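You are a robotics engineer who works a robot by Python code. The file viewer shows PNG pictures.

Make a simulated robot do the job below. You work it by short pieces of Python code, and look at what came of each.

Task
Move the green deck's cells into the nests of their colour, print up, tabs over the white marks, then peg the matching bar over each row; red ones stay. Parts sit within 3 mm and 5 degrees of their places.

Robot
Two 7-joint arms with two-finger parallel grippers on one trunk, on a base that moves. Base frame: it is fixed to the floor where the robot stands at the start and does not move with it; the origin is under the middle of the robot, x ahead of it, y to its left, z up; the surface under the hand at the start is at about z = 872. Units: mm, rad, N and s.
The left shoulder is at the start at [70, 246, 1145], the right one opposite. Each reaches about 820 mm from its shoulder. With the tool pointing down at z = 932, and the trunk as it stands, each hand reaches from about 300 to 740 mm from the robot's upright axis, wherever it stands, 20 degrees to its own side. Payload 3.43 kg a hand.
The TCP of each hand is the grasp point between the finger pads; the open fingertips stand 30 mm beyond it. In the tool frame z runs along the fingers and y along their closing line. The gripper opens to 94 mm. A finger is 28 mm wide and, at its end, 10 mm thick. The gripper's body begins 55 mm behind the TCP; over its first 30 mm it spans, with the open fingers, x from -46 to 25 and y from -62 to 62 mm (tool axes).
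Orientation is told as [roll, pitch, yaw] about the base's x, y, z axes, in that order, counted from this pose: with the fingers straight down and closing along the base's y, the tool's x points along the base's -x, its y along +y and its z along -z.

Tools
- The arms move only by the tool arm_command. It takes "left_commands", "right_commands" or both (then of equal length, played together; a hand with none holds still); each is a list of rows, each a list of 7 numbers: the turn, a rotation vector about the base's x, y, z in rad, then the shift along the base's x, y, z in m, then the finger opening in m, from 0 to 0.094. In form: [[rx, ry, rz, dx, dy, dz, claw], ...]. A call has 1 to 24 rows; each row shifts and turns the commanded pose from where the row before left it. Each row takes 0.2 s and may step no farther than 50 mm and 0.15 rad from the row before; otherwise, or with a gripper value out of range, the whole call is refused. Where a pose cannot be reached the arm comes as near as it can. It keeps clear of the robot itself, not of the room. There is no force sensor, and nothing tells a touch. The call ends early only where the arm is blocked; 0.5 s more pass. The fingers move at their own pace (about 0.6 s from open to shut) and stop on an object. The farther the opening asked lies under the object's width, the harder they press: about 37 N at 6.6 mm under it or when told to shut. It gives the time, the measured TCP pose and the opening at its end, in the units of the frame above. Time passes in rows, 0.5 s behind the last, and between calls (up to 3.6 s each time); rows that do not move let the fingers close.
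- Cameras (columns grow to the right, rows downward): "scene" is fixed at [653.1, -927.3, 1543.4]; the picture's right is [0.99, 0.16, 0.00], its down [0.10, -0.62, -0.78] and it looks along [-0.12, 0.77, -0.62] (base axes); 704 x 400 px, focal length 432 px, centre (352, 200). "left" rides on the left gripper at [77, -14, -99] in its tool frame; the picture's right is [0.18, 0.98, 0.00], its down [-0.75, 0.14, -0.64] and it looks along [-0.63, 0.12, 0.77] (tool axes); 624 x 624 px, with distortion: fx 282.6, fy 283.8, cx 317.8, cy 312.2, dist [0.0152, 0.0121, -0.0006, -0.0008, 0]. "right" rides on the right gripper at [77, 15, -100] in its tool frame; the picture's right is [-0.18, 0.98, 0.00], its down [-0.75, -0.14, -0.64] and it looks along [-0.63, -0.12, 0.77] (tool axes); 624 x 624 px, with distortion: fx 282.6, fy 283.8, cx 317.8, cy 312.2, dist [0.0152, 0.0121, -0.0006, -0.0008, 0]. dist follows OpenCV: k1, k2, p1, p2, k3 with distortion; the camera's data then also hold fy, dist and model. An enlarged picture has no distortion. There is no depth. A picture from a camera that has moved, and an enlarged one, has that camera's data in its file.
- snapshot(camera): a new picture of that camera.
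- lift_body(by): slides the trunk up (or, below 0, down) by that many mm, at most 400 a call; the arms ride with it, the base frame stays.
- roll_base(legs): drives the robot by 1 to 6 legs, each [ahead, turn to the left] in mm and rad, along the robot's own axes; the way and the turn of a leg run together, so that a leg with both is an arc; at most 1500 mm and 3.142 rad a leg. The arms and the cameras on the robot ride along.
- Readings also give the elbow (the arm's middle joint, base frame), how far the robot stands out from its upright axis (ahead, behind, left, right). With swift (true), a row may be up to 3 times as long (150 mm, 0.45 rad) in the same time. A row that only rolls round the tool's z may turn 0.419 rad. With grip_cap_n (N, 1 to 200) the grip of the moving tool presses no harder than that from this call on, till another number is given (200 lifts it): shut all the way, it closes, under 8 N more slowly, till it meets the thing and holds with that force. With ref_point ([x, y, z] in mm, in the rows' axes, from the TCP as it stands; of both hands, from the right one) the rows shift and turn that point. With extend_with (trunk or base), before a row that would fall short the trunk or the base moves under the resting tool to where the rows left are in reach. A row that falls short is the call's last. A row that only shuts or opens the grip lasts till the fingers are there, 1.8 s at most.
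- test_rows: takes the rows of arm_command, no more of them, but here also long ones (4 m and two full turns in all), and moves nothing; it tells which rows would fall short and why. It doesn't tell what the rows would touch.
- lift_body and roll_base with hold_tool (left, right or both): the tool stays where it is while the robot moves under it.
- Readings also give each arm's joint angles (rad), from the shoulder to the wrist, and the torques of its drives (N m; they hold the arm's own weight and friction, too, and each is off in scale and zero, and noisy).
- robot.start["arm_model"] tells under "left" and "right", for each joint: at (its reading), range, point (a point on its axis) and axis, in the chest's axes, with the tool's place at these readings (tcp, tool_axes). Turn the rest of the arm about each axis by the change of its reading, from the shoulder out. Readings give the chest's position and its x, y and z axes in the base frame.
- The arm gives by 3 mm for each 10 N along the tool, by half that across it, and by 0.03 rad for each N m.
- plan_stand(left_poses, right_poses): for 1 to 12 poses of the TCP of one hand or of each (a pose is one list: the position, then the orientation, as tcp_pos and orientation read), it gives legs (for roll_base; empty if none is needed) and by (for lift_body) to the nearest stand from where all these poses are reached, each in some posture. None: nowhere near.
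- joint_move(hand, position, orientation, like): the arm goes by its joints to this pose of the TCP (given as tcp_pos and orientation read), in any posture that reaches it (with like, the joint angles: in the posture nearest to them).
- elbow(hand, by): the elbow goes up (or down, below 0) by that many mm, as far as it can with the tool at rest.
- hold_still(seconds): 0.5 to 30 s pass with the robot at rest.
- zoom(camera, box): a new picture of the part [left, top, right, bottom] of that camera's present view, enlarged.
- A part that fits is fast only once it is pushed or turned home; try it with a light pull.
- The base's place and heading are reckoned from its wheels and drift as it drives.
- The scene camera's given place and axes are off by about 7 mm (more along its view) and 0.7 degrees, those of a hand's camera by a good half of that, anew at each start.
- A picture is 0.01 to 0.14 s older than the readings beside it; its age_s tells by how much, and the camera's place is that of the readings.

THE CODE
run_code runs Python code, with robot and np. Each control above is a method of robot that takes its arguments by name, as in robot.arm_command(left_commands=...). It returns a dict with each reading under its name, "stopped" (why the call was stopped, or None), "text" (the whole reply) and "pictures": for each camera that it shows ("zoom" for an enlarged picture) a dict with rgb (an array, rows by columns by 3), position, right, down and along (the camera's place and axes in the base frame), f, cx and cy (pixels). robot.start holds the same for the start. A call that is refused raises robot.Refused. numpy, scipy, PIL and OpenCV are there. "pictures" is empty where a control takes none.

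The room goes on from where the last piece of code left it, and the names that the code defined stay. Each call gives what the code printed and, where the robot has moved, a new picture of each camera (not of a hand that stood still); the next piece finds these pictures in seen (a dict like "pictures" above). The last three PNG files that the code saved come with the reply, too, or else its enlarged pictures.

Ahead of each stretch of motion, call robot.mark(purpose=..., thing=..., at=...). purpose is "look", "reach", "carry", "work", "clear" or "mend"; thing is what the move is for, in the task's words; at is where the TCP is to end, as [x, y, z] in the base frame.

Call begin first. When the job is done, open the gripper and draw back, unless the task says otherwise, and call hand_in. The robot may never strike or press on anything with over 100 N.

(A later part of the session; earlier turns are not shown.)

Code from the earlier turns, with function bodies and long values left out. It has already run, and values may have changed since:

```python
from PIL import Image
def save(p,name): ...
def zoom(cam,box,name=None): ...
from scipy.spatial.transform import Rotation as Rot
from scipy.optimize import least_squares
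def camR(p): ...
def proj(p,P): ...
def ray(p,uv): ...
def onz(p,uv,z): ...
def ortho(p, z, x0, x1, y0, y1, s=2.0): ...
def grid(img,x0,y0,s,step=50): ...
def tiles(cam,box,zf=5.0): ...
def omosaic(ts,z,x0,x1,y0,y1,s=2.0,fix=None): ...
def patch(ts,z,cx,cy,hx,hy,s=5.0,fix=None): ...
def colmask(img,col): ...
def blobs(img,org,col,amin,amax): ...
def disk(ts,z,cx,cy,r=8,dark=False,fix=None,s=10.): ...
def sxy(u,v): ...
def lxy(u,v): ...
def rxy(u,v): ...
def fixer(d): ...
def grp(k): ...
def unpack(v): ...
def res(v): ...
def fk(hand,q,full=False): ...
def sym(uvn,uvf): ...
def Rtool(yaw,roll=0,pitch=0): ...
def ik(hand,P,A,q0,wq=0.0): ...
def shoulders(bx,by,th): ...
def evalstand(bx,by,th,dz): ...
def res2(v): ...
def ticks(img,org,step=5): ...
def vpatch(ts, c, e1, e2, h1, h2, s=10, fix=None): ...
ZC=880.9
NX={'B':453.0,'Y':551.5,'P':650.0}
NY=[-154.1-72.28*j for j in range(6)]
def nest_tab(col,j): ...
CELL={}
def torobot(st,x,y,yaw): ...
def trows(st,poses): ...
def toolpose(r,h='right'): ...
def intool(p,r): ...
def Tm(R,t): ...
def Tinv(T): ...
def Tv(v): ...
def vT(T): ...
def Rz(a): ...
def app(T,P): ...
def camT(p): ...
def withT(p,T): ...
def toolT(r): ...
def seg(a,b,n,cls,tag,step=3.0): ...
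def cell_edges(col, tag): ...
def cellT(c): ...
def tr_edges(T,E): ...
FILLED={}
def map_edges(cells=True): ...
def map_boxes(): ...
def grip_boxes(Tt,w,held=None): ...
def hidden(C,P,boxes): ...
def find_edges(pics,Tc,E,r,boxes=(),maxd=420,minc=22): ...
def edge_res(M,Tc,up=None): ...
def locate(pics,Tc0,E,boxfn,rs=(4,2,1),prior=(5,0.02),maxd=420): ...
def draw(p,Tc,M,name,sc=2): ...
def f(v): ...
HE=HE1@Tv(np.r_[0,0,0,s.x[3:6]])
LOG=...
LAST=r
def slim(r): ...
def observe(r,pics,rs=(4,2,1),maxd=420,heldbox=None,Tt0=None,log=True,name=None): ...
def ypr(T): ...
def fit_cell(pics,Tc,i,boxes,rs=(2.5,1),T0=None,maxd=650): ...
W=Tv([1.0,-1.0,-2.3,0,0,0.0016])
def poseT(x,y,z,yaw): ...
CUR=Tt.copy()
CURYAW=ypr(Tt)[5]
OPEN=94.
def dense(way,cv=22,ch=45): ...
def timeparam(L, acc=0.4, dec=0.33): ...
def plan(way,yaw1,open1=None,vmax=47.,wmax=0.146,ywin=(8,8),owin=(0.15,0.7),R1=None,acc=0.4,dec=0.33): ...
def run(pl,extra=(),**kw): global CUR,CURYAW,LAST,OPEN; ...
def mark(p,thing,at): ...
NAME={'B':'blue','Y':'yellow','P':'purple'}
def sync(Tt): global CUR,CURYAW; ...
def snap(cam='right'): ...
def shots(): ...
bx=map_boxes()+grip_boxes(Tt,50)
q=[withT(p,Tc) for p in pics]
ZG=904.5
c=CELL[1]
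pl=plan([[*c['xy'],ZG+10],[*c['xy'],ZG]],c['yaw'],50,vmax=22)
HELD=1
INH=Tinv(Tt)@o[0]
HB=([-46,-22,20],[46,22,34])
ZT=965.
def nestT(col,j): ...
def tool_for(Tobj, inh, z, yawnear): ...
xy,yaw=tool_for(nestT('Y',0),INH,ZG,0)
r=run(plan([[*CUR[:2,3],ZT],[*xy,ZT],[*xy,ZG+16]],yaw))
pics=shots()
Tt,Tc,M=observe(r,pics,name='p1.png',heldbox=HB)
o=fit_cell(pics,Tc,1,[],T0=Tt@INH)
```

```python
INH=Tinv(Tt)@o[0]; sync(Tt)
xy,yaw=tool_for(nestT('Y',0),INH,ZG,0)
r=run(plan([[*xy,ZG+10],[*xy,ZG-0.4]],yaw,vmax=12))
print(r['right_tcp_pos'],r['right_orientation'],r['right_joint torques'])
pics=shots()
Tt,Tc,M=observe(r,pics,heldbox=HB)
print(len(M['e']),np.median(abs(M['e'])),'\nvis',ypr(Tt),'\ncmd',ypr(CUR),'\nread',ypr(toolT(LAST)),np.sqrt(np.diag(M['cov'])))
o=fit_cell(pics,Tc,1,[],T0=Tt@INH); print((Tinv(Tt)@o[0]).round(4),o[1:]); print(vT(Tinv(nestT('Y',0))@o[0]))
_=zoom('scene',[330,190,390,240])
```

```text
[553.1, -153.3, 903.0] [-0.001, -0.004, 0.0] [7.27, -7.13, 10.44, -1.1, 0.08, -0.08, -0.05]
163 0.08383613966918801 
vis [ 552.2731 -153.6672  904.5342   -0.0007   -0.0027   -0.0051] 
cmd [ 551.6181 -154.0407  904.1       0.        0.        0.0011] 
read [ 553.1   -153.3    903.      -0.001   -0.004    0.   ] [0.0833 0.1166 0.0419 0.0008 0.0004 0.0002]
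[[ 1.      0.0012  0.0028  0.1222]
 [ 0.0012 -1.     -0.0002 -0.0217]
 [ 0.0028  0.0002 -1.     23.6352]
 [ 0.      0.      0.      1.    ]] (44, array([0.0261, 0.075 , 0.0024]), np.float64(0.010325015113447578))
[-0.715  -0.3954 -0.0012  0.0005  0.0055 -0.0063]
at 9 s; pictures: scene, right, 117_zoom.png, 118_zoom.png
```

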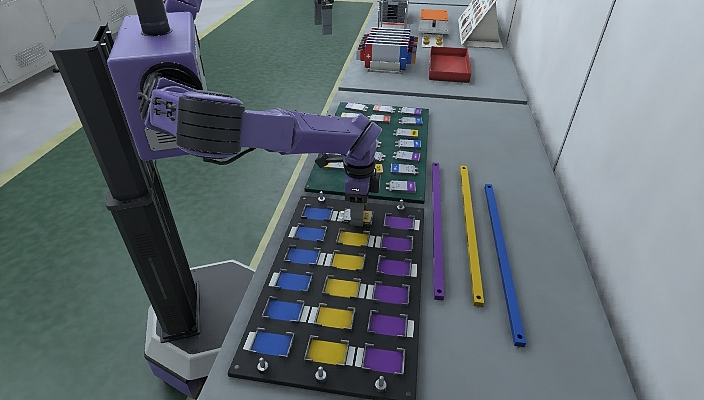

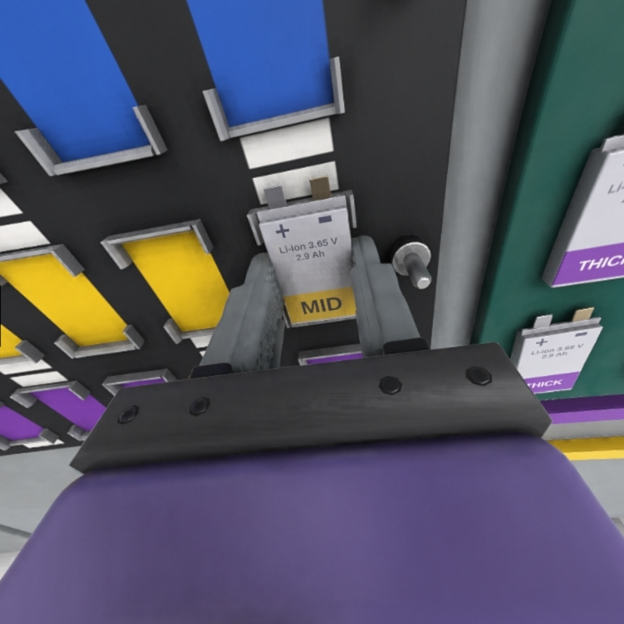

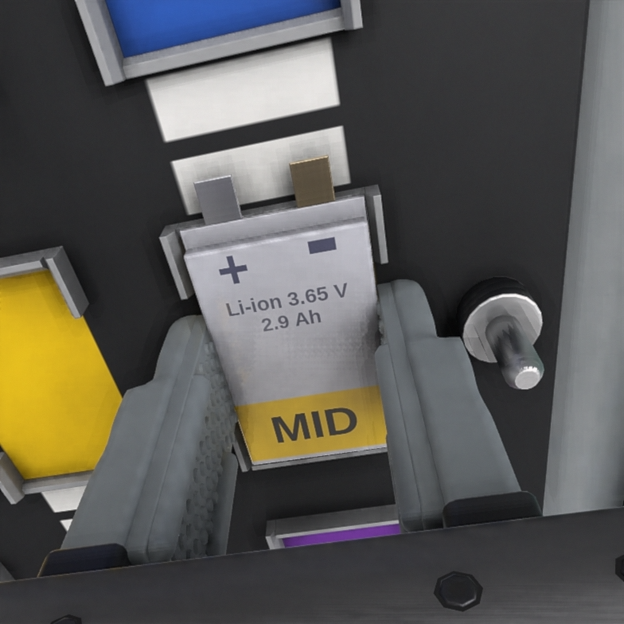

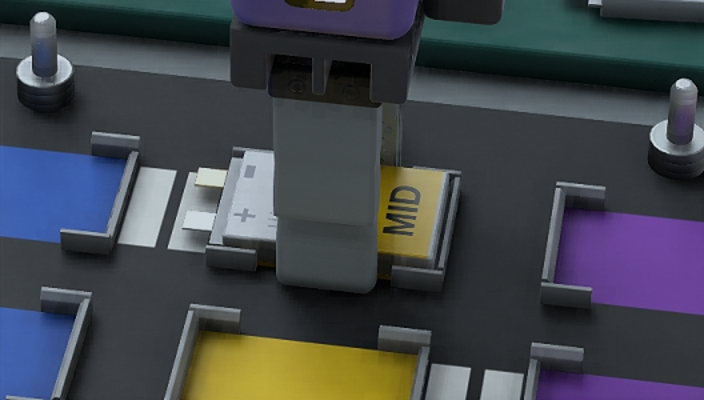

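```python
def blend(Tt,g):
    global CUR,CURYAW
    d=np.r_[Tt[:3,3]-CUR[:3,3],Rot.from_matrix(Tt[:3,:3]@CUR[:3,:3].T).as_rotvec()]
    sync(Tm(Rot.from_rotvec(d[3:]*g*0.7).as_matrix()@CUR[:3,:3],CUR[:3,3]+d[:3]*g)); return d
def shoulder():
    ax=np.array(LAST['chest axes']); return app(Tinv(W),np.array(LAST['chest position'])+70*ax[0]-246*ax[1])[:2]
def via(a,b,z,rmin=278):
    a,b=np.array(a[:2]),np.array(b[:2]); sh=shoulder(); d=b-a; t=np.clip((sh-a)@d/(d@d),0,1); p=a+t*d; r=np.linalg.norm(p-sh)
    if r>=rmin or t in (0,1): return []
    return [[*(sh+(p-sh)/r*(rmin+35+0.5*(rmin-r))),z]]
def hop(xy,z1,yaw,open1=None,zt=None,**kw):
    zt=zt or ZT
    return plan([[*CUR[:2,3],zt]]+via(CUR[:2,3],xy,zt)+[[*xy,zt],[*xy,z1]],yaw,open1,**kw)
def fmt(v): return ' '.join(f'{x:.1f}' for x in v[:3])+' | '+' '.join(f'{x:.3f}' for x in v[3:])
def setcell(i,T):
    c=CELL[i]; c['xy']=T[:2,3].copy(); a=np.arctan2(T[1,0],T[0,0]); c['tab']=1 if abs(a)<np.pi/2 else -1
    c['yaw']=(a+np.pi/2)%np.pi-np.pi/2
def release(i,col,j,Tcell):
    global HELD,OPEN,LAST
    mark('clear',NAME[col]+' cell',CUR[:3,3])
    LAST=robot.arm_command(right_commands=[[0,0,0,0,0,0,0.050]]); OPEN=50.
    HELD=None; FILLED[(col,j)]=i; setcell(i,Tcell); CELL[i]['unsure']=True
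    pics=shots(); Tt,Tc,M=observe(LAST,pics,Tt0=CUR,rs=(3,1.5,1))
    o=fit_cell(pics,Tc,i,[]); setcell(i,o[0]); CELL[i]['unsure']=False
    e=vT(Tinv(nestT(col,j))@o[0]); print(f'  cell {i} in {col}{j}: off',fmt(e),'opening',LAST['right_gripper_width'])
    assert np.abs(e[:2]).max()<1.6 and abs(e[5])<0.04
def pick(i,flip=0,hover=False):
    global HELD,INH
    c=CELL[i]; yaw=c['yaw']+flip*np.pi
    mark('reach',NAME[c['col']]+' cell',[*c['xy'],ZG])
    close=[[0,0,0,0,0,0,0.050],[0,0,0,0,0,0,0.035]]
    if hover:
        r=run(hop(c['xy'],ZG+22,yaw,50))
        pics=shots(); Tt,Tc,M=observe(r,pics,Tt0=CUR); d=blend(Tt,0.7); print('  hover err',fmt(d),len(M['e']))
        r=run(plan([[*c['xy'],ZG+10],[*c['xy'],ZG]],yaw,50,vmax=22),extra=close)
    else:
        r=run(hop(c['xy'],ZG,yaw,50,dec=0.25),extra=close)
    pics=shots()
    c['unsure']=False; Tt,Tc,M=observe(r,pics,Tt0=CUR,rs=(3,1.5,1)) if False else (None,None,None)
    HELD=i; Tt,Tc,M=observe(r,pics,Tt0=CUR,heldbox=HB,rs=(3,1.5,1))
    sd=np.sqrt(np.diag(M['cov']))
    o=fit_cell(pics,Tc,i,[]); INH=Tinv(Tt)@o[0]
    d=blend(Tt,0.5)
    print(f'pick {i}: opening',r['right_gripper_width'],'err',fmt(d),'n',len(M['e']),'sd',sd[:3].round(2),'inhand',INH[:3,3].round(2),'read-vis',fmt(ypr(toolT(r))-ypr(Tt)))
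    assert 37.5<r['right_gripper_width']<41 and abs(INH[1,3])<1 and abs(INH[0,3])<3.5
def carry(i,col,j,yawnear):
    global INH
    xy,yaw=tool_for(nestT(col,j),INH,ZG,yawnear)
    assert abs(yaw-yawnear)<0.3, 'tab side'
    zs=ZC+INH[2,3]
    mark('carry',NAME[col]+' cell',[*xy,zs])
    r=run(hop(xy,zs+16,yaw))
    pics=shots(); Tt,Tc,M=observe(r,pics,Tt0=CUR,heldbox=HB)
    o=fit_cell(pics,Tc,i,[],T0=Tt@INH); I2=Tinv(Tt)@o[0]; slip=np.linalg.norm(I2[:3,3]-INH[:3,3]); INH=I2
    d=blend(Tt,0.55); print('  hover err',fmt(d),'n',len(M['e']),'med',round(np.median(abs(M['e'])),2),'slip',round(slip,2),'read-vis',fmt(ypr(toolT(r))-ypr(Tt)))
    assert np.abs(d[:3]).max()<3.5 and slip<1 and np.median(abs(M['e']))<0.3
def seat(i,col,j):
    xy,yaw=tool_for(nestT(col,j),INH,ZG,CURYAW); zs=ZC+INH[2,3]
    r=run(plan([[*xy,zs+10],[*xy,zs-0.4]],yaw,vmax=12))
    pics=shots(); Tt,Tc,M=observe(r,pics,Tt0=CUR,heldbox=HB,rs=(3,1.5,1))
    o=fit_cell(pics,Tc,i,[],T0=Tt@INH); e=vT(Tinv(nestT(col,j))@o[0]); slip=np.linalg.norm((Tinv(Tt)@o[0])[:3,3]-INH[:3,3])
    print('  seat',fmt(e),'slip',round(slip,2))
    assert np.abs(e[:2]).max()<1.4 and e[2]<0.9 and slip<0.8
    blend(Tt,0.3); return o[0]
def do_cell(i,col,j,f0=0,f1=0,hover=False):
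    assert CELL[i]['col']==col and (col,j) not in FILLED
    pick(i,f0,hover); carry(i,col,j,f1*np.pi); T=seat(i,col,j); release(i,col,j,T)
blend(Tt,0.6)
release(1,'Y',0,o[0])
do_cell(8,'P',1,hover=True)
```

```text
cell 1 in Y0: off -0.4 -0.4 0.0 | 0.000 0.000 -0.001 opening 50.2
  hover err 0.2 1.4 0.6 | -0.007 -0.003 -0.002 263
pick 8: opening 39.2 err 0.5 -0.5 -0.5 | 0.003 -0.003 0.006 n 152 sd [0.27 0.18 0.1 ] inhand [ 0.3  -0.13 23.09] read-vis 1.1 -0.3 -1.6 | -0.003 0.005 0.005
  hover err 0.6 -2.6 0.1 | 0.002 0.002 -0.005 n 210 med 0.09 slip 0.08 read-vis 0.4 1.3 -2.3 | 0.001 0.000 0.005
  seat -0.5 0.4 -0.1 | 0.000 -0.003 -0.005 slip 0.01
  cell 8 in P1: off -0.2 0.3 0.0 | 0.000 0.000 -0.001 opening 50.1
at 18 s; pictures: scene, right, 134_zoom.png, 138_zoom.png, 141_zoom.png
```

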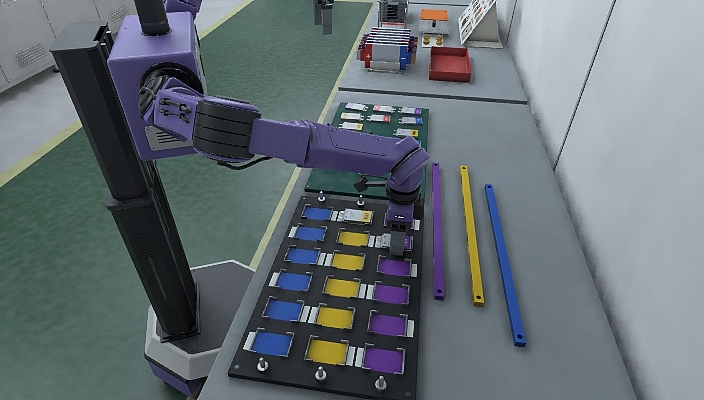

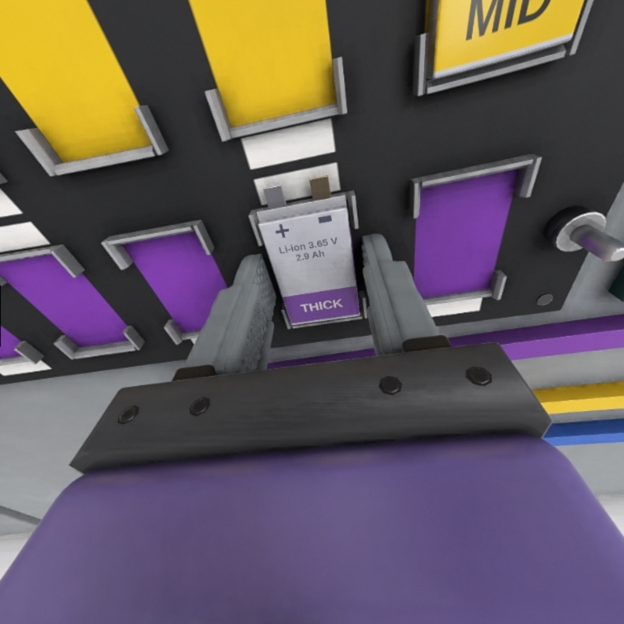

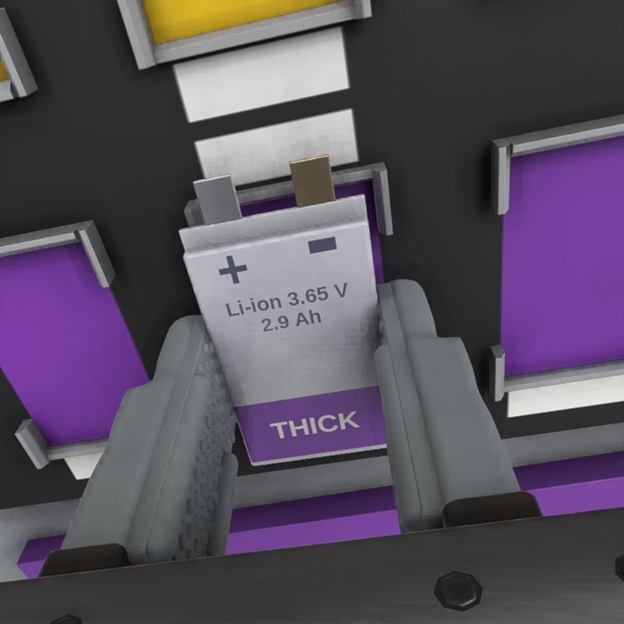

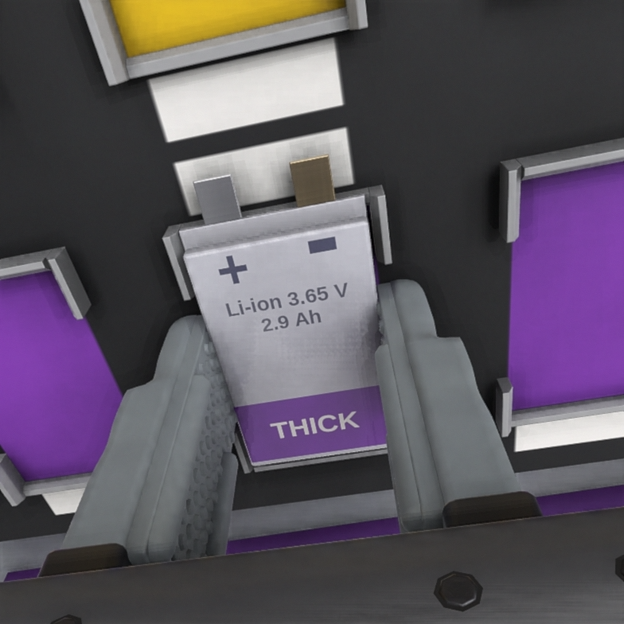

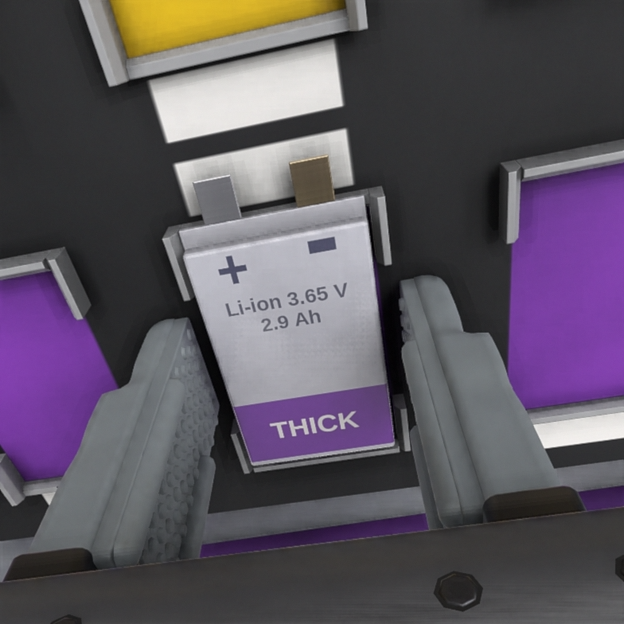

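```python
_hop=hop
def hop(xy,z1,yaw,open1=None,zt=None,**kw):
    kw.setdefault('dec',0.25); return _hop(xy,z1,yaw,open1,zt,**kw)
do_cell(12,'P',3)
do_cell(2,'Y',5)
do_cell(13,'B',4)
Image.fromarray(snap()['rgb']).save('p1.png')
```

```text
pick 12: opening 39.0 err -0.5 1.1 -0.1 | -0.002 0.005 0.005 n 169 sd [0.1  0.19 0.05] inhand [-0.13 -1.81 23.48] read-vis -0.8 0.4 -1.5 | -0.001 -0.003 0.005
Traceback (most recent call last):
  File "code27", line 5, in <module>
    do_cell(12,'P',3)
    ~~~~~~~^^^^^^^^^^
  File "code26", line 68, in do_cell
    pick(i,f0,hover); carry(i,col,j,f1*np.pi); T=seat(i,col,j); release(i,col,j,T)
    ~~~~^^^^^^^^^^^^
  File "code26", line 46, in pick
    assert 37.5<r['right_gripper_width']<41 and abs(INH[1,3])<1 and abs(INH[0,3])<3.5
           ^^^^^^^^^^^^^^^^^^^^^^^^^^^^^^^^^^^^^^^^^^^^^^^^^^^^^^^^^^^^^^^^^^^^^^^^^^
AssertionError
at 21 s; pictures: scene, right, 146_zoom.png
```

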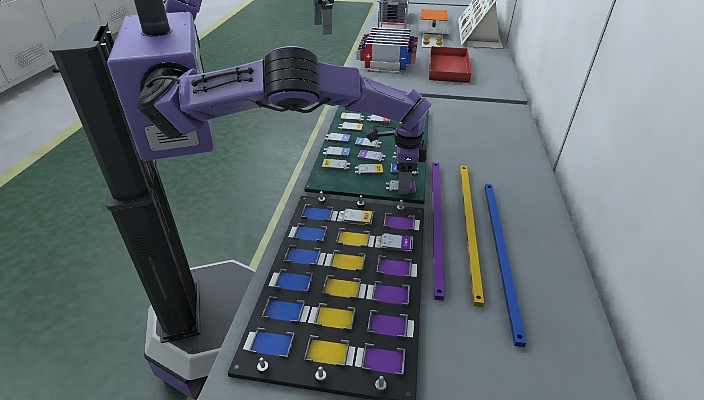

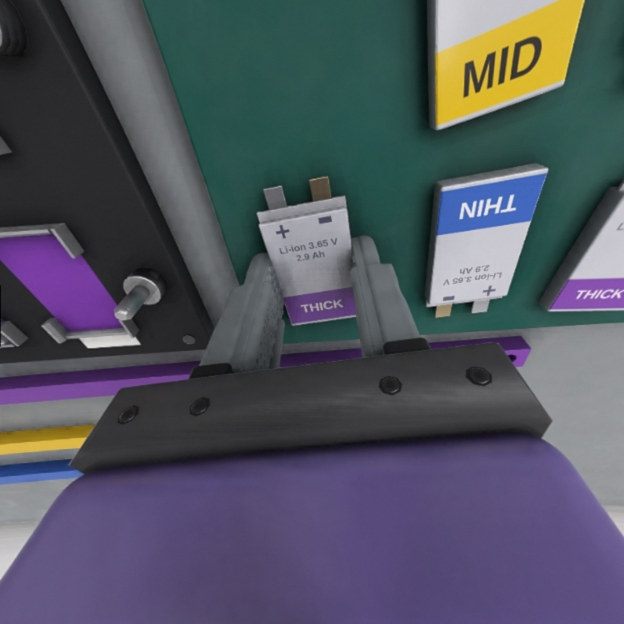

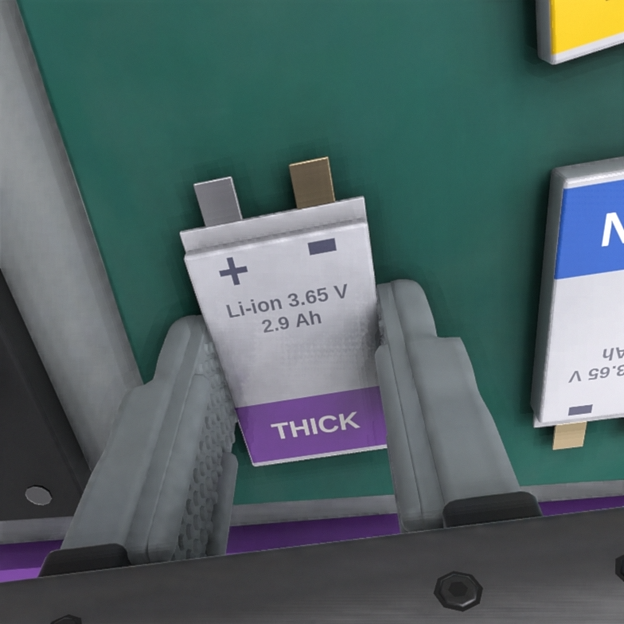

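```python
_fit=fit_cell
def fit_cell(pics,Tc,i,boxes,rs=(2.5,1),T0=None,maxd=650):
    if i==HELD:
        Tt=Tc@Tinv(HE); T=cellT(CELL[i]) if T0 is None else T0
        I=Tinv(Tt)@T; p=app(Tt,[I[0,3],0,I[2,3]]); sg=np.sign(I[0,0]); ax=sg*Tt[:3,0]
        a=np.arctan2(ax[1],ax[0]); T0=Tm(Rz(a),p) if T0 is None else Tm(Rz(a-np.arctan2(T[1,0],T[0,0]))@T[:3,:3],p)
        boxes=[(Tt,[-15,16.5,-60],[15,40,8])]
    return _fit(pics,Tc,i,boxes,rs,T0,maxd)
pics=shots(); Tt,Tc,M=observe(LAST,pics,Tt0=CUR,heldbox=HB,rs=(3,1.5,1),log=False)
o=fit_cell(pics,Tc,12,[]); INH=Tinv(Tt)@o[0]; print(INH.round(3),o[1:])
assert abs(INH[1,3])<0.6
carry(12,'P',3,0); T=seat(12,'P',3); release(12,'P',3,T)
do_cell(2,'Y',5)
do_cell(13,'B',4)
Image.fromarray(snap()['rgb']).save('p1.png')
```

```text
[[ 1.    -0.007  0.006 -0.124]
 [-0.007 -1.    -0.002 -0.212]
 [ 0.006  0.002 -1.    23.48 ]
 [ 0.     0.     0.     1.   ]] (41, array([0.0276, 0.0839, 0.0028]), np.float64(0.015261655250477402))
  hover err -1.0 -0.5 -0.1 | 0.000 -0.002 0.001 n 202 med 0.12 slip 0.02 read-vis 1.2 0.8 -3.2 | -0.002 -0.002 0.004
  seat -0.3 0.5 0.2 | -0.002 0.009 0.000 slip 0.03
  cell 12 in P3: off -0.3 0.4 0.0 | 0.000 0.000 -0.000 opening 50.0
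pick 2: opening 39.2 err -1.2 2.4 0.2 | -0.004 0.001 0.003 n 108 sd [0.32 0.4  0.12] inhand [-1.23 -0.12 23.82] read-vis 0.6 -1.8 -2.1 | 0.000 -0.004 0.004
  hover err -0.5 -1.4 1.7 | -0.003 -0.005 0.001 n 115 med 0.08 slip 0.16 read-vis 2.7 2.0 -2.7 | 0.002 0.003 0.004
  seat 0.8 -0.7 0.5 | 0.001 -0.009 0.002 slip 0.02
  cell 2 in Y5: off 0.9 -0.6 0.0 | 0.000 0.000 0.001 opening 50.2
pick 13: opening 39.2 err 1.0 1.4 0.0 | 0.005 0.006 -0.007 n 132 sd [0.14 0.35 0.06] inhand [ 0.58 -0.11 23.62] read-vis -1.0 -0.2 -3.3 | -0.002 -0.009 0.007
  hover err -1.0 -1.6 -2.2 | 0.000 -0.004 0.002 n 117 med 0.08 slip 0.06 read-vis 4.0 -0.1 -2.6 | -0.001 0.003 0.005
  seat -0.2 -0.6 -0.1 | -0.005 -0.011 0.001 slip 0.0
  cell 13 in B4: off -0.4 -0.6 0.0 | 0.000 0.000 0.002 opening 49.9
at 45 s; pictures: scene, right, p1.png
```

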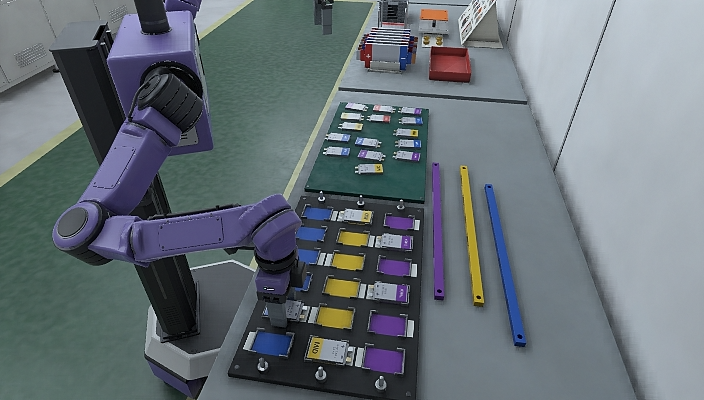

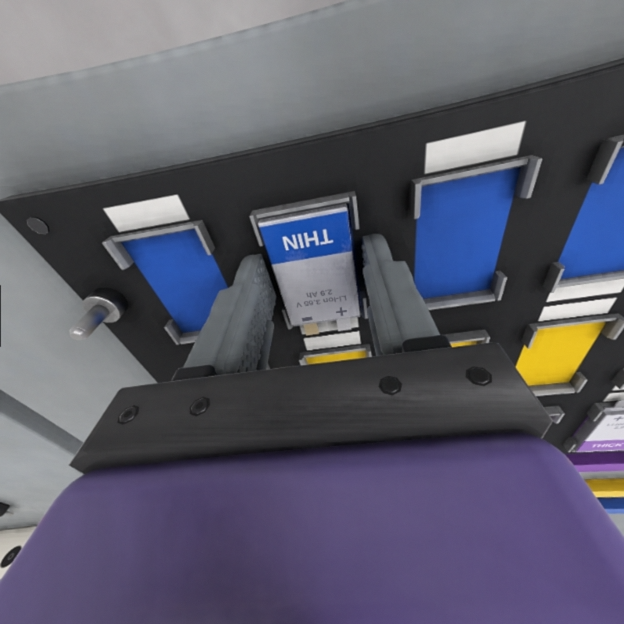

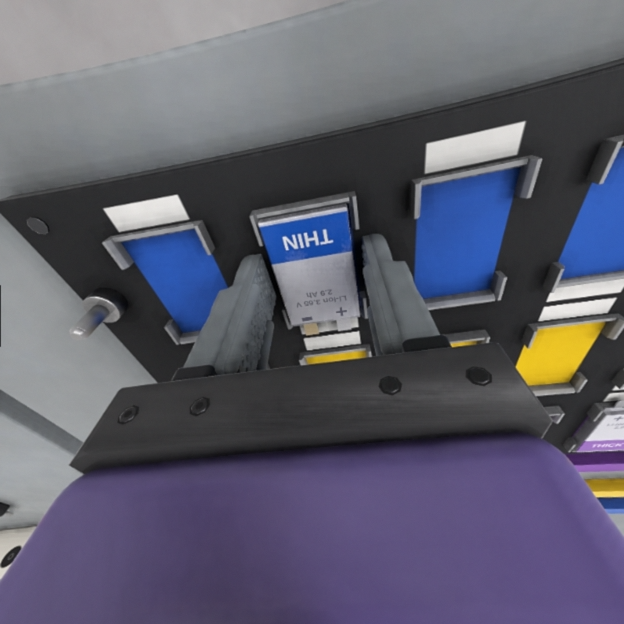

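```python
print(LAST['text'])
def fitW(stand,pr=True):
    L=[l for l in LOG if l['stand']==stand]
    V=np.array([(l['Tc']@Tinv(HE))[:3,3] for l in L]); Rr=np.array([l['r']['right_tcp_pos'] for l in L])
    c=V.mean(0)
    f=lambda v: np.r_[((V-c)@Rot.from_rotvec(v[3:6]).as_matrix().T*(1+v[6])+c+v[:3]-Rr).ravel()/0.7,v[3:5]/0.002,v[6]/0.005]
    s=least_squares(f,np.zeros(7),loss='soft_l1'); v=s.x
    Rm=Rot.from_rotvec(v[3:6]).as_matrix(); Wn=Tm(Rm,c+v[:3]-Rm@c)
    if pr:
        print('fit',v.round(4),'rms',(s.fun[:-3].reshape(-1,3)*0.7).std(0))
        dr=np.array([Rot.from_matrix(toolT(l['r'])[:3,:3]@(Wn@l['Tc']@Tinv(HE))[:3,:3].T).as_rotvec() for l in L]); print('rot',dr.mean(0),dr.std(0))
    return Wn,1+v[6]
Wn,SC=fitW(1)
for l in LOG[1:]: print(fmt(ypr(l['Tc']@Tinv(HE))), '  ', fmt(ypr(toolT(l['r']))-ypr(l['Tc']@Tinv(HE))), l['r']['right_elbow'], l['r']['chest position'])
```

```text
clock: 45.0
left_tcp_pos: [351.5, 418.2, 1161.3]
left_orientation: [-0.001, 0.001, 0.455]
left_gripper_width: 94.0
left_joint angles: [2.698, 0.529, 0.604, 1.614, -0.141, -1.731, 1.075]
left_joint torques: [12.86, -1.92, 5.7, -5.92, -0.06, -0.06, 0.02]
left_elbow: [17.2, 429.1, 1370.9]
right_tcp_pos: [455.6, -444.0, 902.4]
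right_orientation: [-0.001, -0.001, 0.005]
right_gripper_width: 49.9
right_joint angles: [2.189, 2.407, 1.187, 2.018, -1.133, -2.272, 0.927]
right_joint torques: [-0.83, -6.4, 9.91, 2.56, 0.1, -0.12, -0.02]
right_elbow: [128.5, -449.6, 1024.3]
right joints allow a turn about the tool's z of: [2.269, -4.189]
trunk travel left (down, up): [-726.0, 114.0]
robot x, y, heading: [4.3, 0.2, 0.454]
stands out: [558.0, 272.0, 457.0, 656.0]
chest position: [0.1, -0.4, 1146.4]
chest axes: [[0.8986, 0.4387, 0.0], [-0.4387, 0.8986, -0.0002], [-0.0001, 0.0002, 1.0]]
fit [ 1.2697  0.2787 -1.9859  0.0009  0.0001  0.0036 -0.0029] rms [0.5889 0.6916 0.7961]
rot [-0.0016  0.0003  0.0014] [0.0019 0.0034 0.0015]
422.0 13.3 1140.7 | 0.002 -0.003 0.452    1.3 0.1 -2.2 | -0.002 0.001 0.002 [322.3, -308.9, 1363.1] [-0.8, -0.0, 1146.0]
460.3 -9.4 929.1 | 0.004 -0.001 -0.078    1.0 -1.9 -1.9 | -0.004 0.003 0.002 [395.5, -282.6, 1301.4] [-0.3, 0.8, 1143.7]
460.1 -9.1 904.5 | -0.000 0.003 -0.085    0.8 0.5 -2.0 | 0.000 -0.003 0.002 [409.5, -273.6, 1290.9] [-0.3, 0.9, 1143.5]
551.2 -155.3 920.1 | -0.001 0.004 0.004    1.7 -1.1 -2.6 | -0.002 0.000 0.005 [356.2, -397.0, 1228.3] [-0.2, 0.4, 1143.9]
552.3 -153.7 904.5 | -0.001 -0.003 -0.005    0.8 0.4 -1.5 | -0.000 -0.001 0.005 [360.0, -397.6, 1229.0] [-0.2, 0.8, 1143.9]
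552.3 -153.6 904.4 | -0.001 -0.003 -0.005    0.8 0.4 -1.5 | -0.000 -0.001 0.005 [362.0, -391.8, 1228.4] [-0.2, 0.8, 1143.9]
552.0 -13.6 927.1 | -0.007 -0.003 0.004    1.5 0.1 -1.2 | -0.002 0.003 0.004 [417.4, -273.6, 1279.1] [-0.5, 1.0, 1144.1]
552.2 -15.5 904.0 | 0.003 -0.003 0.012    1.1 -0.3 -1.6 | -0.003 0.005 0.005 [421.2, -271.1, 1268.5] [-0.3, 0.8, 1144.1]
650.9 -228.8 920.1 | 0.002 0.002 -0.005    0.4 1.3 -2.3 | 0.001 0.000 0.005 [374.8, -384.7, 1219.5] [-0.2, 0.5, 1144.1]
650.8 -226.8 903.9 | 0.003 0.000 -0.006    1.2 0.6 -0.4 | 0.000 -0.000 0.008 [379.3, -381.8, 1215.3] [-0.1, 0.7, 1144.1]
650.6 -226.6 904.0 | 0.002 -0.001 -0.005    1.2 0.6 -0.6 | -0.001 0.001 0.007 [380.5, -381.4, 1216.3] [-0.3, 0.8, 1144.1]
649.9 -14.1 904.4 | -0.002 0.006 0.084    -0.8 0.4 -1.5 | -0.001 -0.003 0.005 [441.9, -231.4, 1241.7] [-0.2, 0.8, 1143.7]
648.8 -371.2 920.3 | 0.000 -0.002 -0.006    1.2 0.8 -3.2 | -0.002 -0.002 0.004 [324.0, -438.3, 1135.5] [-0.2, -0.5, 1144.8]
650.1 -371.3 904.5 | 0.000 -0.003 -0.006    1.4 0.9 -1.4 | -0.002 -0.001 0.006 [324.8, -435.8, 1147.6] [-0.2, -0.4, 1144.8]
650.2 -371.3 904.3 | -0.000 -0.003 -0.006    1.4 0.8 -1.5 | -0.002 -0.001 0.006 [324.8, -435.8, 1147.6] [-0.1, -0.3, 1144.8]
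451.8 59.2 904.7 | -0.004 0.001 0.035    0.6 -1.8 -2.1 | 0.000 -0.004 0.004 [435.1, -230.3, 1264.4] [-0.4, 0.0, 1144.5]
549.8 -516.8 922.5 | -0.003 -0.005 -0.000    2.7 2.0 -2.7 | 0.002 0.003 0.004 [233.5, -451.4, 1035.0] [-0.2, -0.3, 1145.1]
550.7 -516.0 905.2 | -0.003 -0.008 0.000    1.9 1.6 -3.5 | 0.003 0.004 0.006 [226.2, -448.0, 1028.2] [-0.1, -0.2, 1145.2]
550.5 -515.7 904.8 | -0.005 -0.009 -0.001    1.9 1.4 -3.6 | 0.005 0.007 0.005 [226.2, -448.0, 1028.2] [-0.4, -0.1, 1145.1]
642.9 65.5 904.5 | 0.005 0.006 0.062    -1.0 -0.2 -3.3 | -0.002 -0.009 0.007 [454.6, -186.9, 1206.6] [-0.7, 1.4, 1148.7]
452.6 -444.7 918.3 | 0.000 -0.004 -0.000    4.0 -0.1 -2.6 | -0.001 0.003 0.005 [129.8, -451.2, 1032.0] [0.4, -0.9, 1146.4]
453.2 -443.7 904.4 | 0.000 -0.005 -0.001    2.4 -0.4 -1.7 | -0.001 0.004 0.006 [128.5, -449.6, 1024.3] [0.3, -0.7, 1146.4]
453.3 -443.6 904.1 | 0.000 -0.004 -0.001    2.3 -0.4 -1.7 | -0.001 0.003 0.006 [128.5, -449.6, 1024.3] [0.1, -0.4, 1146.4]
at 45 s; pictures: none, as the robot has not moved
```

```python
W=Wn.copy()
_plan=plan
def plan(*a,**k):
    rows,T1,y,o,Pk=_plan(*a,**k)
    for r in rows:
        for m in (3,4,5): r[m]*=SC
    return rows,T1,y,o,Pk
def ttest(poses):
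    cur=np.r_[CUR[:3,3],CURYAW]; rows=[]
    for p in poses:
        n=np.array(p,float); d=n-cur; cur=n; k=2 if abs(d[3])>3 else 1
        rows+=[[0,0,d[3]/k,*(W[:3,:3]@d[:3]/1000/k),0.05]]*k
    return robot.test_rows(right_commands=rows)['text']
print(ttest([(480,-200,965,0.1),(558,50,965,0.19),(558,50,904,0.19),(558,50,965,0.19),(551,-371,965,3.14),(551,-371,904,3.14),(551,-371,965,3.14),(441,203,965,3.1),(441,203,904,3.1),(441,203,965,3.1),(490,-100,965,1.2),(453,-298,965,0),(453,-298,904,0)]))
sv=(CUR.copy(),CURYAW); CUR=poseT(558,50,904.5,0.19); CURYAW=0.19
pl=hop([551.5,-371],920,np.pi); print(len(pl[0])); print(np.array(pl[0]).round(3))
CUR=poseT(441,203,904.5,3.1); CURYAW=3.1
pl=hop([453,-298],920,0); print(len(pl[0]))
CUR,CURYAW=sv
```

```text
every row is in reach
24
[[ 0.    -0.     0.022  0.    -0.     0.012  0.05 ]
 [ 0.    -0.     0.102  0.    -0.     0.017  0.05 ]
 [ 0.    -0.     0.142 -0.    -0.005  0.022  0.05 ]
 [ 0.    -0.     0.142 -0.    -0.021  0.009  0.05 ]
 [ 0.    -0.     0.142 -0.    -0.023  0.001  0.05 ]
 [ 0.    -0.     0.142 -0.    -0.023 -0.     0.05 ]
 [ 0.    -0.     0.142 -0.    -0.023 -0.     0.05 ]
 [ 0.    -0.     0.142 -0.    -0.023 -0.     0.05 ]
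 [ 0.    -0.     0.142 -0.    -0.023 -0.     0.05 ]
 [ 0.    -0.     0.142 -0.    -0.023 -0.     0.05 ]
 [ 0.    -0.     0.142 -0.    -0.023 -0.     0.05 ]
 [ 0.    -0.     0.142 -0.    -0.023 -0.     0.05 ]
 [ 0.    -0.     0.142 -0.    -0.023 -0.     0.05 ]
 [ 0.    -0.     0.142 -0.    -0.023 -0.     0.05 ]
 [ 0.    -0.     0.142 -0.    -0.023 -0.     0.05 ]
 [ 0.    -0.     0.142 -0.    -0.023 -0.     0.05 ]
 [ 0.    -0.     0.142 -0.    -0.023 -0.     0.05 ]
 [ 0.    -0.     0.142 -0.    -0.023 -0.     0.05 ]
 [ 0.    -0.     0.142 -0.    -0.023 -0.     0.05 ]
 [ 0.    -0.     0.142 -0.    -0.023 -0.002  0.05 ]
 [ 0.    -0.     0.128 -0.    -0.017 -0.011  0.05 ]
 [ 0.    -0.     0.092 -0.    -0.002 -0.015  0.05 ]
 [ 0.    -0.     0.054 -0.     0.    -0.01   0.05 ]
 [ 0.     0.     0.    -0.     0.    -0.007  0.05 ]]
25
at 45 s; pictures: scene
```

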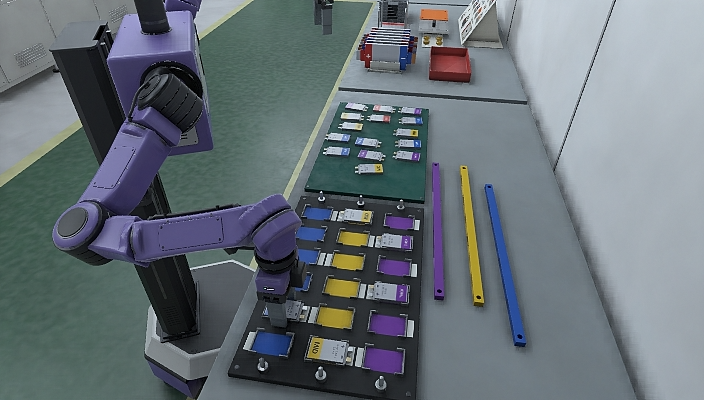

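```python
def hop(xy,z1,yaw,open1=None,zt=None,**kw):
    for k2 in (dict(dec=0.25),dict(dec=0.3,wmax=0.149),dict(dec=0.4,acc=0.5,wmax=0.149)):
        pl=_hop(xy,z1,yaw,open1,zt,**{**k2,**kw})
        if len(pl[0])<=24: break
    return pl
do_cell(9,'Y',3,0,1)
print(LAST['right_elbow'],LAST['right_joint angles'])
Image.fromarray(snap()['rgb']).save('p1.png')
pick(4,1,hover=True)
print(LAST['right_elbow'],LAST['right_joint angles'])
Image.fromarray(snap()['rgb']).save('p2.png')
```

```text
pick 9: opening 39.2 err -0.5 -0.2 -1.0 | 0.003 -0.009 -0.000 n 88 sd [0.18 0.67 0.12] inhand [-0.37  0.03 22.64] read-vis 1.1 -0.7 -2.5 | -0.001 0.016 0.006
  hover err 0.7 -0.0 0.4 | -0.001 -0.003 -0.001 n 214 med 0.14 slip 0.29 read-vis 1.1 0.8 -1.5 | -0.002 -0.000 0.004
  seat 0.2 -0.0 0.5 | 0.001 -0.014 -0.002 slip 0.01
  cell 9 in Y3: off 0.3 -0.1 0.0 | 0.000 0.000 0.000 opening 49.9
[234.8, -471.2, 1104.9] [1.918, 1.929, 1.171, 1.847, -1.115, -1.859, -2.161]
  hover err -0.4 0.9 0.0 | -0.002 0.006 0.000 293
pick 4: opening 39.4 err 0.7 -0.7 -0.2 | -0.001 0.001 0.000 n 219 sd [0.13 0.19 0.08] inhand [-0.69 -0.17 23.41] read-vis -0.0 -1.6 -1.7 | -0.005 0.007 0.003
[454.2, -125.1, 1170.6] [1.67, 0.328, 1.304, 1.602, -1.016, -1.588, -0.935]
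at 62 s; pictures: scene, right, p1.png, p2.png
```

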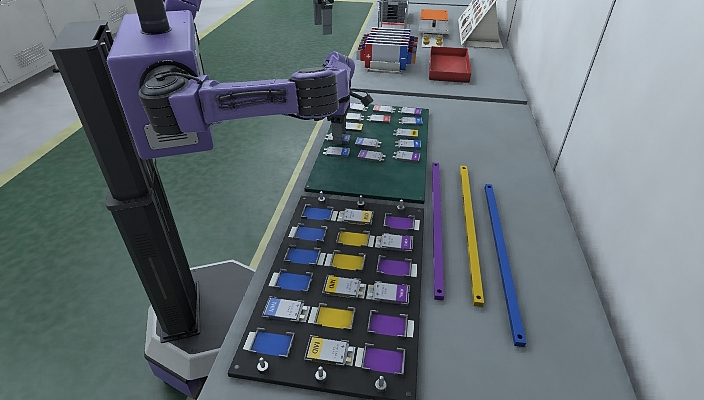

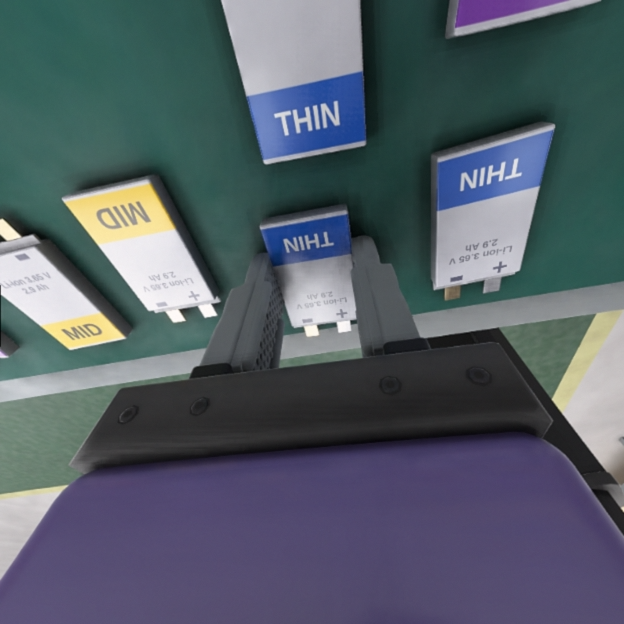

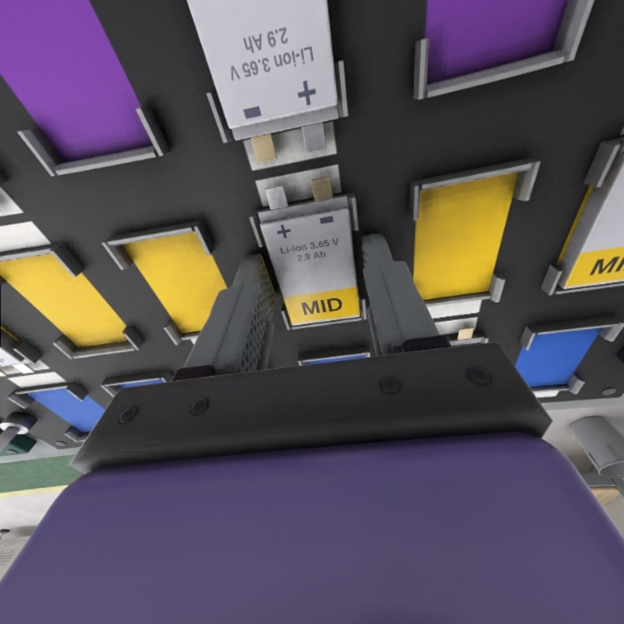

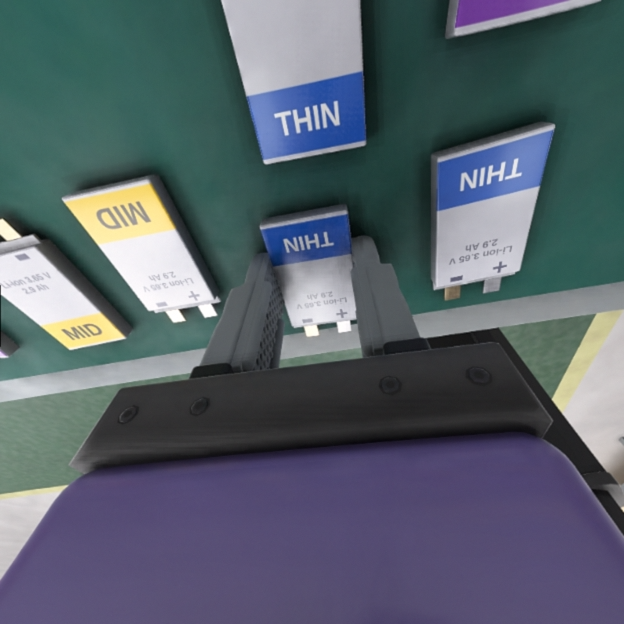

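```python
TILT=None
def locate(pics,Tc0,E,boxfn,rs=(4,2,1),prior=(5,0.02),maxd=420):
    Tc=Tc0.copy(); zc=Tinv(HE)[:3,2]
    for r in rs:
        M=find_edges(pics,Tc,E,r,boxfn(Tc),maxd)
        def f(v):
            T=Tc0@Tv(v)
            ex=[] if TILT is None else np.repeat(((T[:3,:3]@zc)[:2]-TILT[:2])/0.004,12)
            return np.r_[edge_res(M,T)/M['s'],v[:3]/prior[0],v[3:]/prior[1],ex]
        s=least_squares(f,vT(Tinv(Tc0)@Tc),loss='cauchy',f_scale=max(1.5,r*1.5),x_scale=[1,1,1,.005,.005,.005]); Tc=Tc0@Tv(s.x)
    M['e']=edge_res(M,Tc); M['cov']=np.linalg.inv(s.jac.T@s.jac)
    return Tc,M
_observe=observe
def observe(r,*a,**k):
    global TILT
    TILT=Rz(-vT(W)[5])@toolT(r)[:3,2]
    try: return _observe(r,*a,**k)
    finally: TILT=None
def elb(): print('  elbow',LAST['right_elbow'],LAST['right_joint angles'])
carry(4,'B',2,0); T=seat(4,'B',2); release(4,'B',2,T); elb()
pick(10); elb(); carry(10,'P',4,0); T=seat(10,'P',4); release(10,'P',4,T); elb()
Image.fromarray(snap()['rgb']).save('p1.png')
```

```text
hover err -0.2 -1.0 -1.3 | -0.001 0.007 0.002 n 195 med 0.13 slip 0.03 read-vis 2.4 1.6 -2.9 | -0.000 0.002 0.007
  seat -0.0 -0.6 -0.0 | -0.002 0.009 0.004 slip 0.03
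  cell 4 in B2: off -0.2 -0.5 0.0 | 0.000 0.000 0.005 opening 50.3
  elbow [167.7, -459.7, 1028.8] [2.217, 2.257, 0.969, 2.311, -1.108, -2.239, 1.386]
pick 10: opening 38.9 err -0.8 0.3 0.1 | -0.004 0.004 0.006 n 104 sd [0.16 0.14 0.1 ] inhand [-1.39 -0.18 23.74] read-vis 0.2 -0.8 -1.8 | 0.000 0.000 0.004
  elbow [458.8, -185.7, 1201.8] [1.838, 0.517, 1.061, 1.546, -0.897, -1.44, 1.869]
  hover err 0.0 -0.8 -0.0 | -0.001 -0.001 -0.002 n 138 med 0.1 slip 0.08 read-vis 1.7 0.1 -1.2 | -0.000 0.002 0.006
  seat 0.4 -0.4 -0.2 | 0.003 -0.003 -0.002 slip 0.01
  cell 10 in P4: off 0.2 -0.3 0.0 | 0.000 0.000 -0.003 opening 50.2
  elbow [317.8, -440.5, 1135.7] [2.182, 1.602, 0.826, 1.232, -1.014, -1.73, 0.618]
at 79 s; pictures: scene, right, p1.png
```

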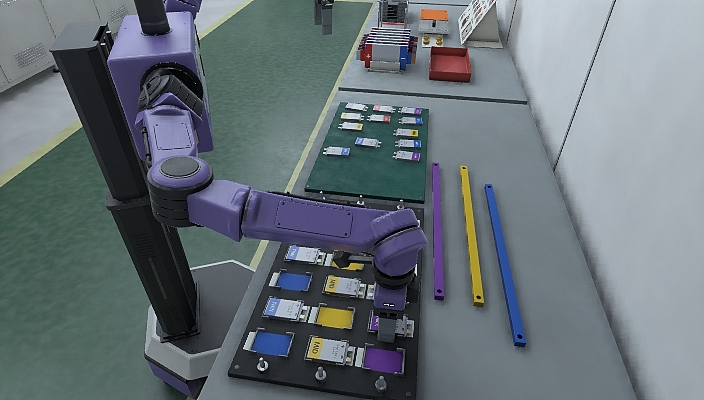

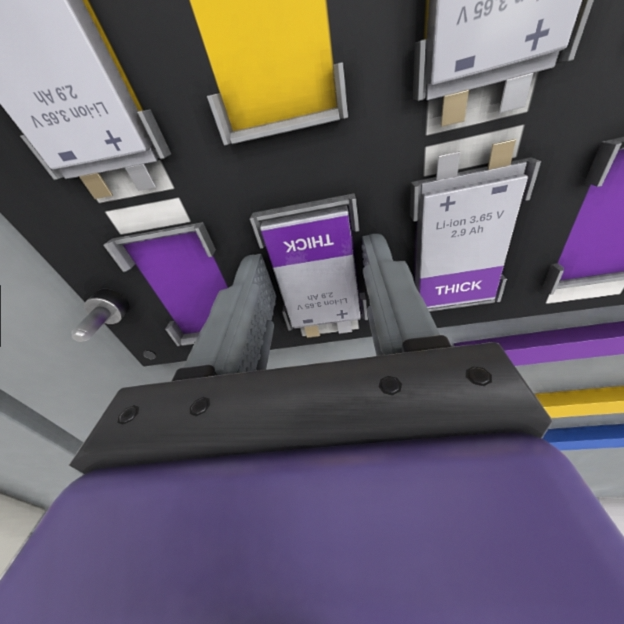

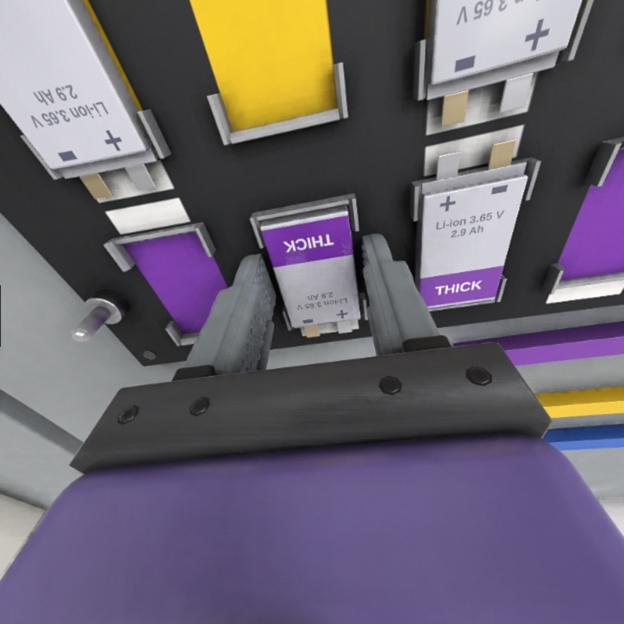

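```python
print(ttest([(650,-443,965,0),(656,133,965,-0.07),(656,133,904,-0.07),(656,133,965,-0.07),(650,-515,965,0),(650,-515,904,0),(650,-515,965,0),(470,278,965,0),(470,278,904,0),(470,278,965,0),(551,-443,965,0),(551,-443,904,0)]))
do_cell(14,'P',5); elb()
pick(5); elb(); Image.fromarray(snap('scene')['rgb']).save('p2.png')
carry(5,'Y',4,0); T=seat(5,'Y',4); release(5,'Y',4,T); elb()
Image.fromarray(snap()['rgb']).save('p1.png')
```

```text
every row is in reach
pick 14: opening 39.1 err -2.8 -0.9 2.2 | 0.001 -0.001 -0.005 n 75 sd [0.33 0.23 0.46] inhand [-2.84 -0.78 25.75] read-vis 3.2 0.1 -4.7 | 0.000 0.001 0.007
  hover err 2.0 -0.3 -1.4 | -0.001 0.004 0.002 n 119 med 0.17 slip 0.08 read-vis 3.2 1.3 -3.0 | 0.001 0.000 0.007
  seat -0.6 0.2 -0.3 | 0.004 -0.005 -0.004 slip 0.07
  cell 14 in P5: off -0.7 -0.5 0.0 | 0.000 0.000 -0.002 opening 50.3
  elbow [327.7, -438.9, 1142.4] [2.114, 1.559, 0.831, 0.976, -0.942, -1.695, 0.368]
pick 5: opening 39.0 err -0.5 1.5 -0.4 | 0.002 0.002 0.005 n 146 sd [0.11 0.16 0.05] inhand [ 0.35 -0.15 23.16] read-vis 1.1 -1.3 -2.0 | -0.004 0.000 0.003
  elbow [421.4, -41.5, 1177.5] [1.735, 0.007, 1.157, 1.134, -0.792, -1.518, 1.944]
  hover err 1.6 0.3 0.1 | 0.003 0.000 0.002 n 194 med 0.09 slip 0.12 read-vis 1.5 1.8 -1.5 | -0.001 -0.004 0.005
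  seat -0.2 0.2 0.2 | 0.001 0.007 0.003 slip 0.03
  cell 5 in Y4: off -0.3 0.2 0.0 | 0.000 0.000 0.005 opening 50.0
  elbow [219.5, -460.6, 1052.0] [2.351, 2.08, 0.981, 1.682, -1.171, -2.136, 0.871]
at 102 s; pictures: scene, right, p2.png, p1.png
```

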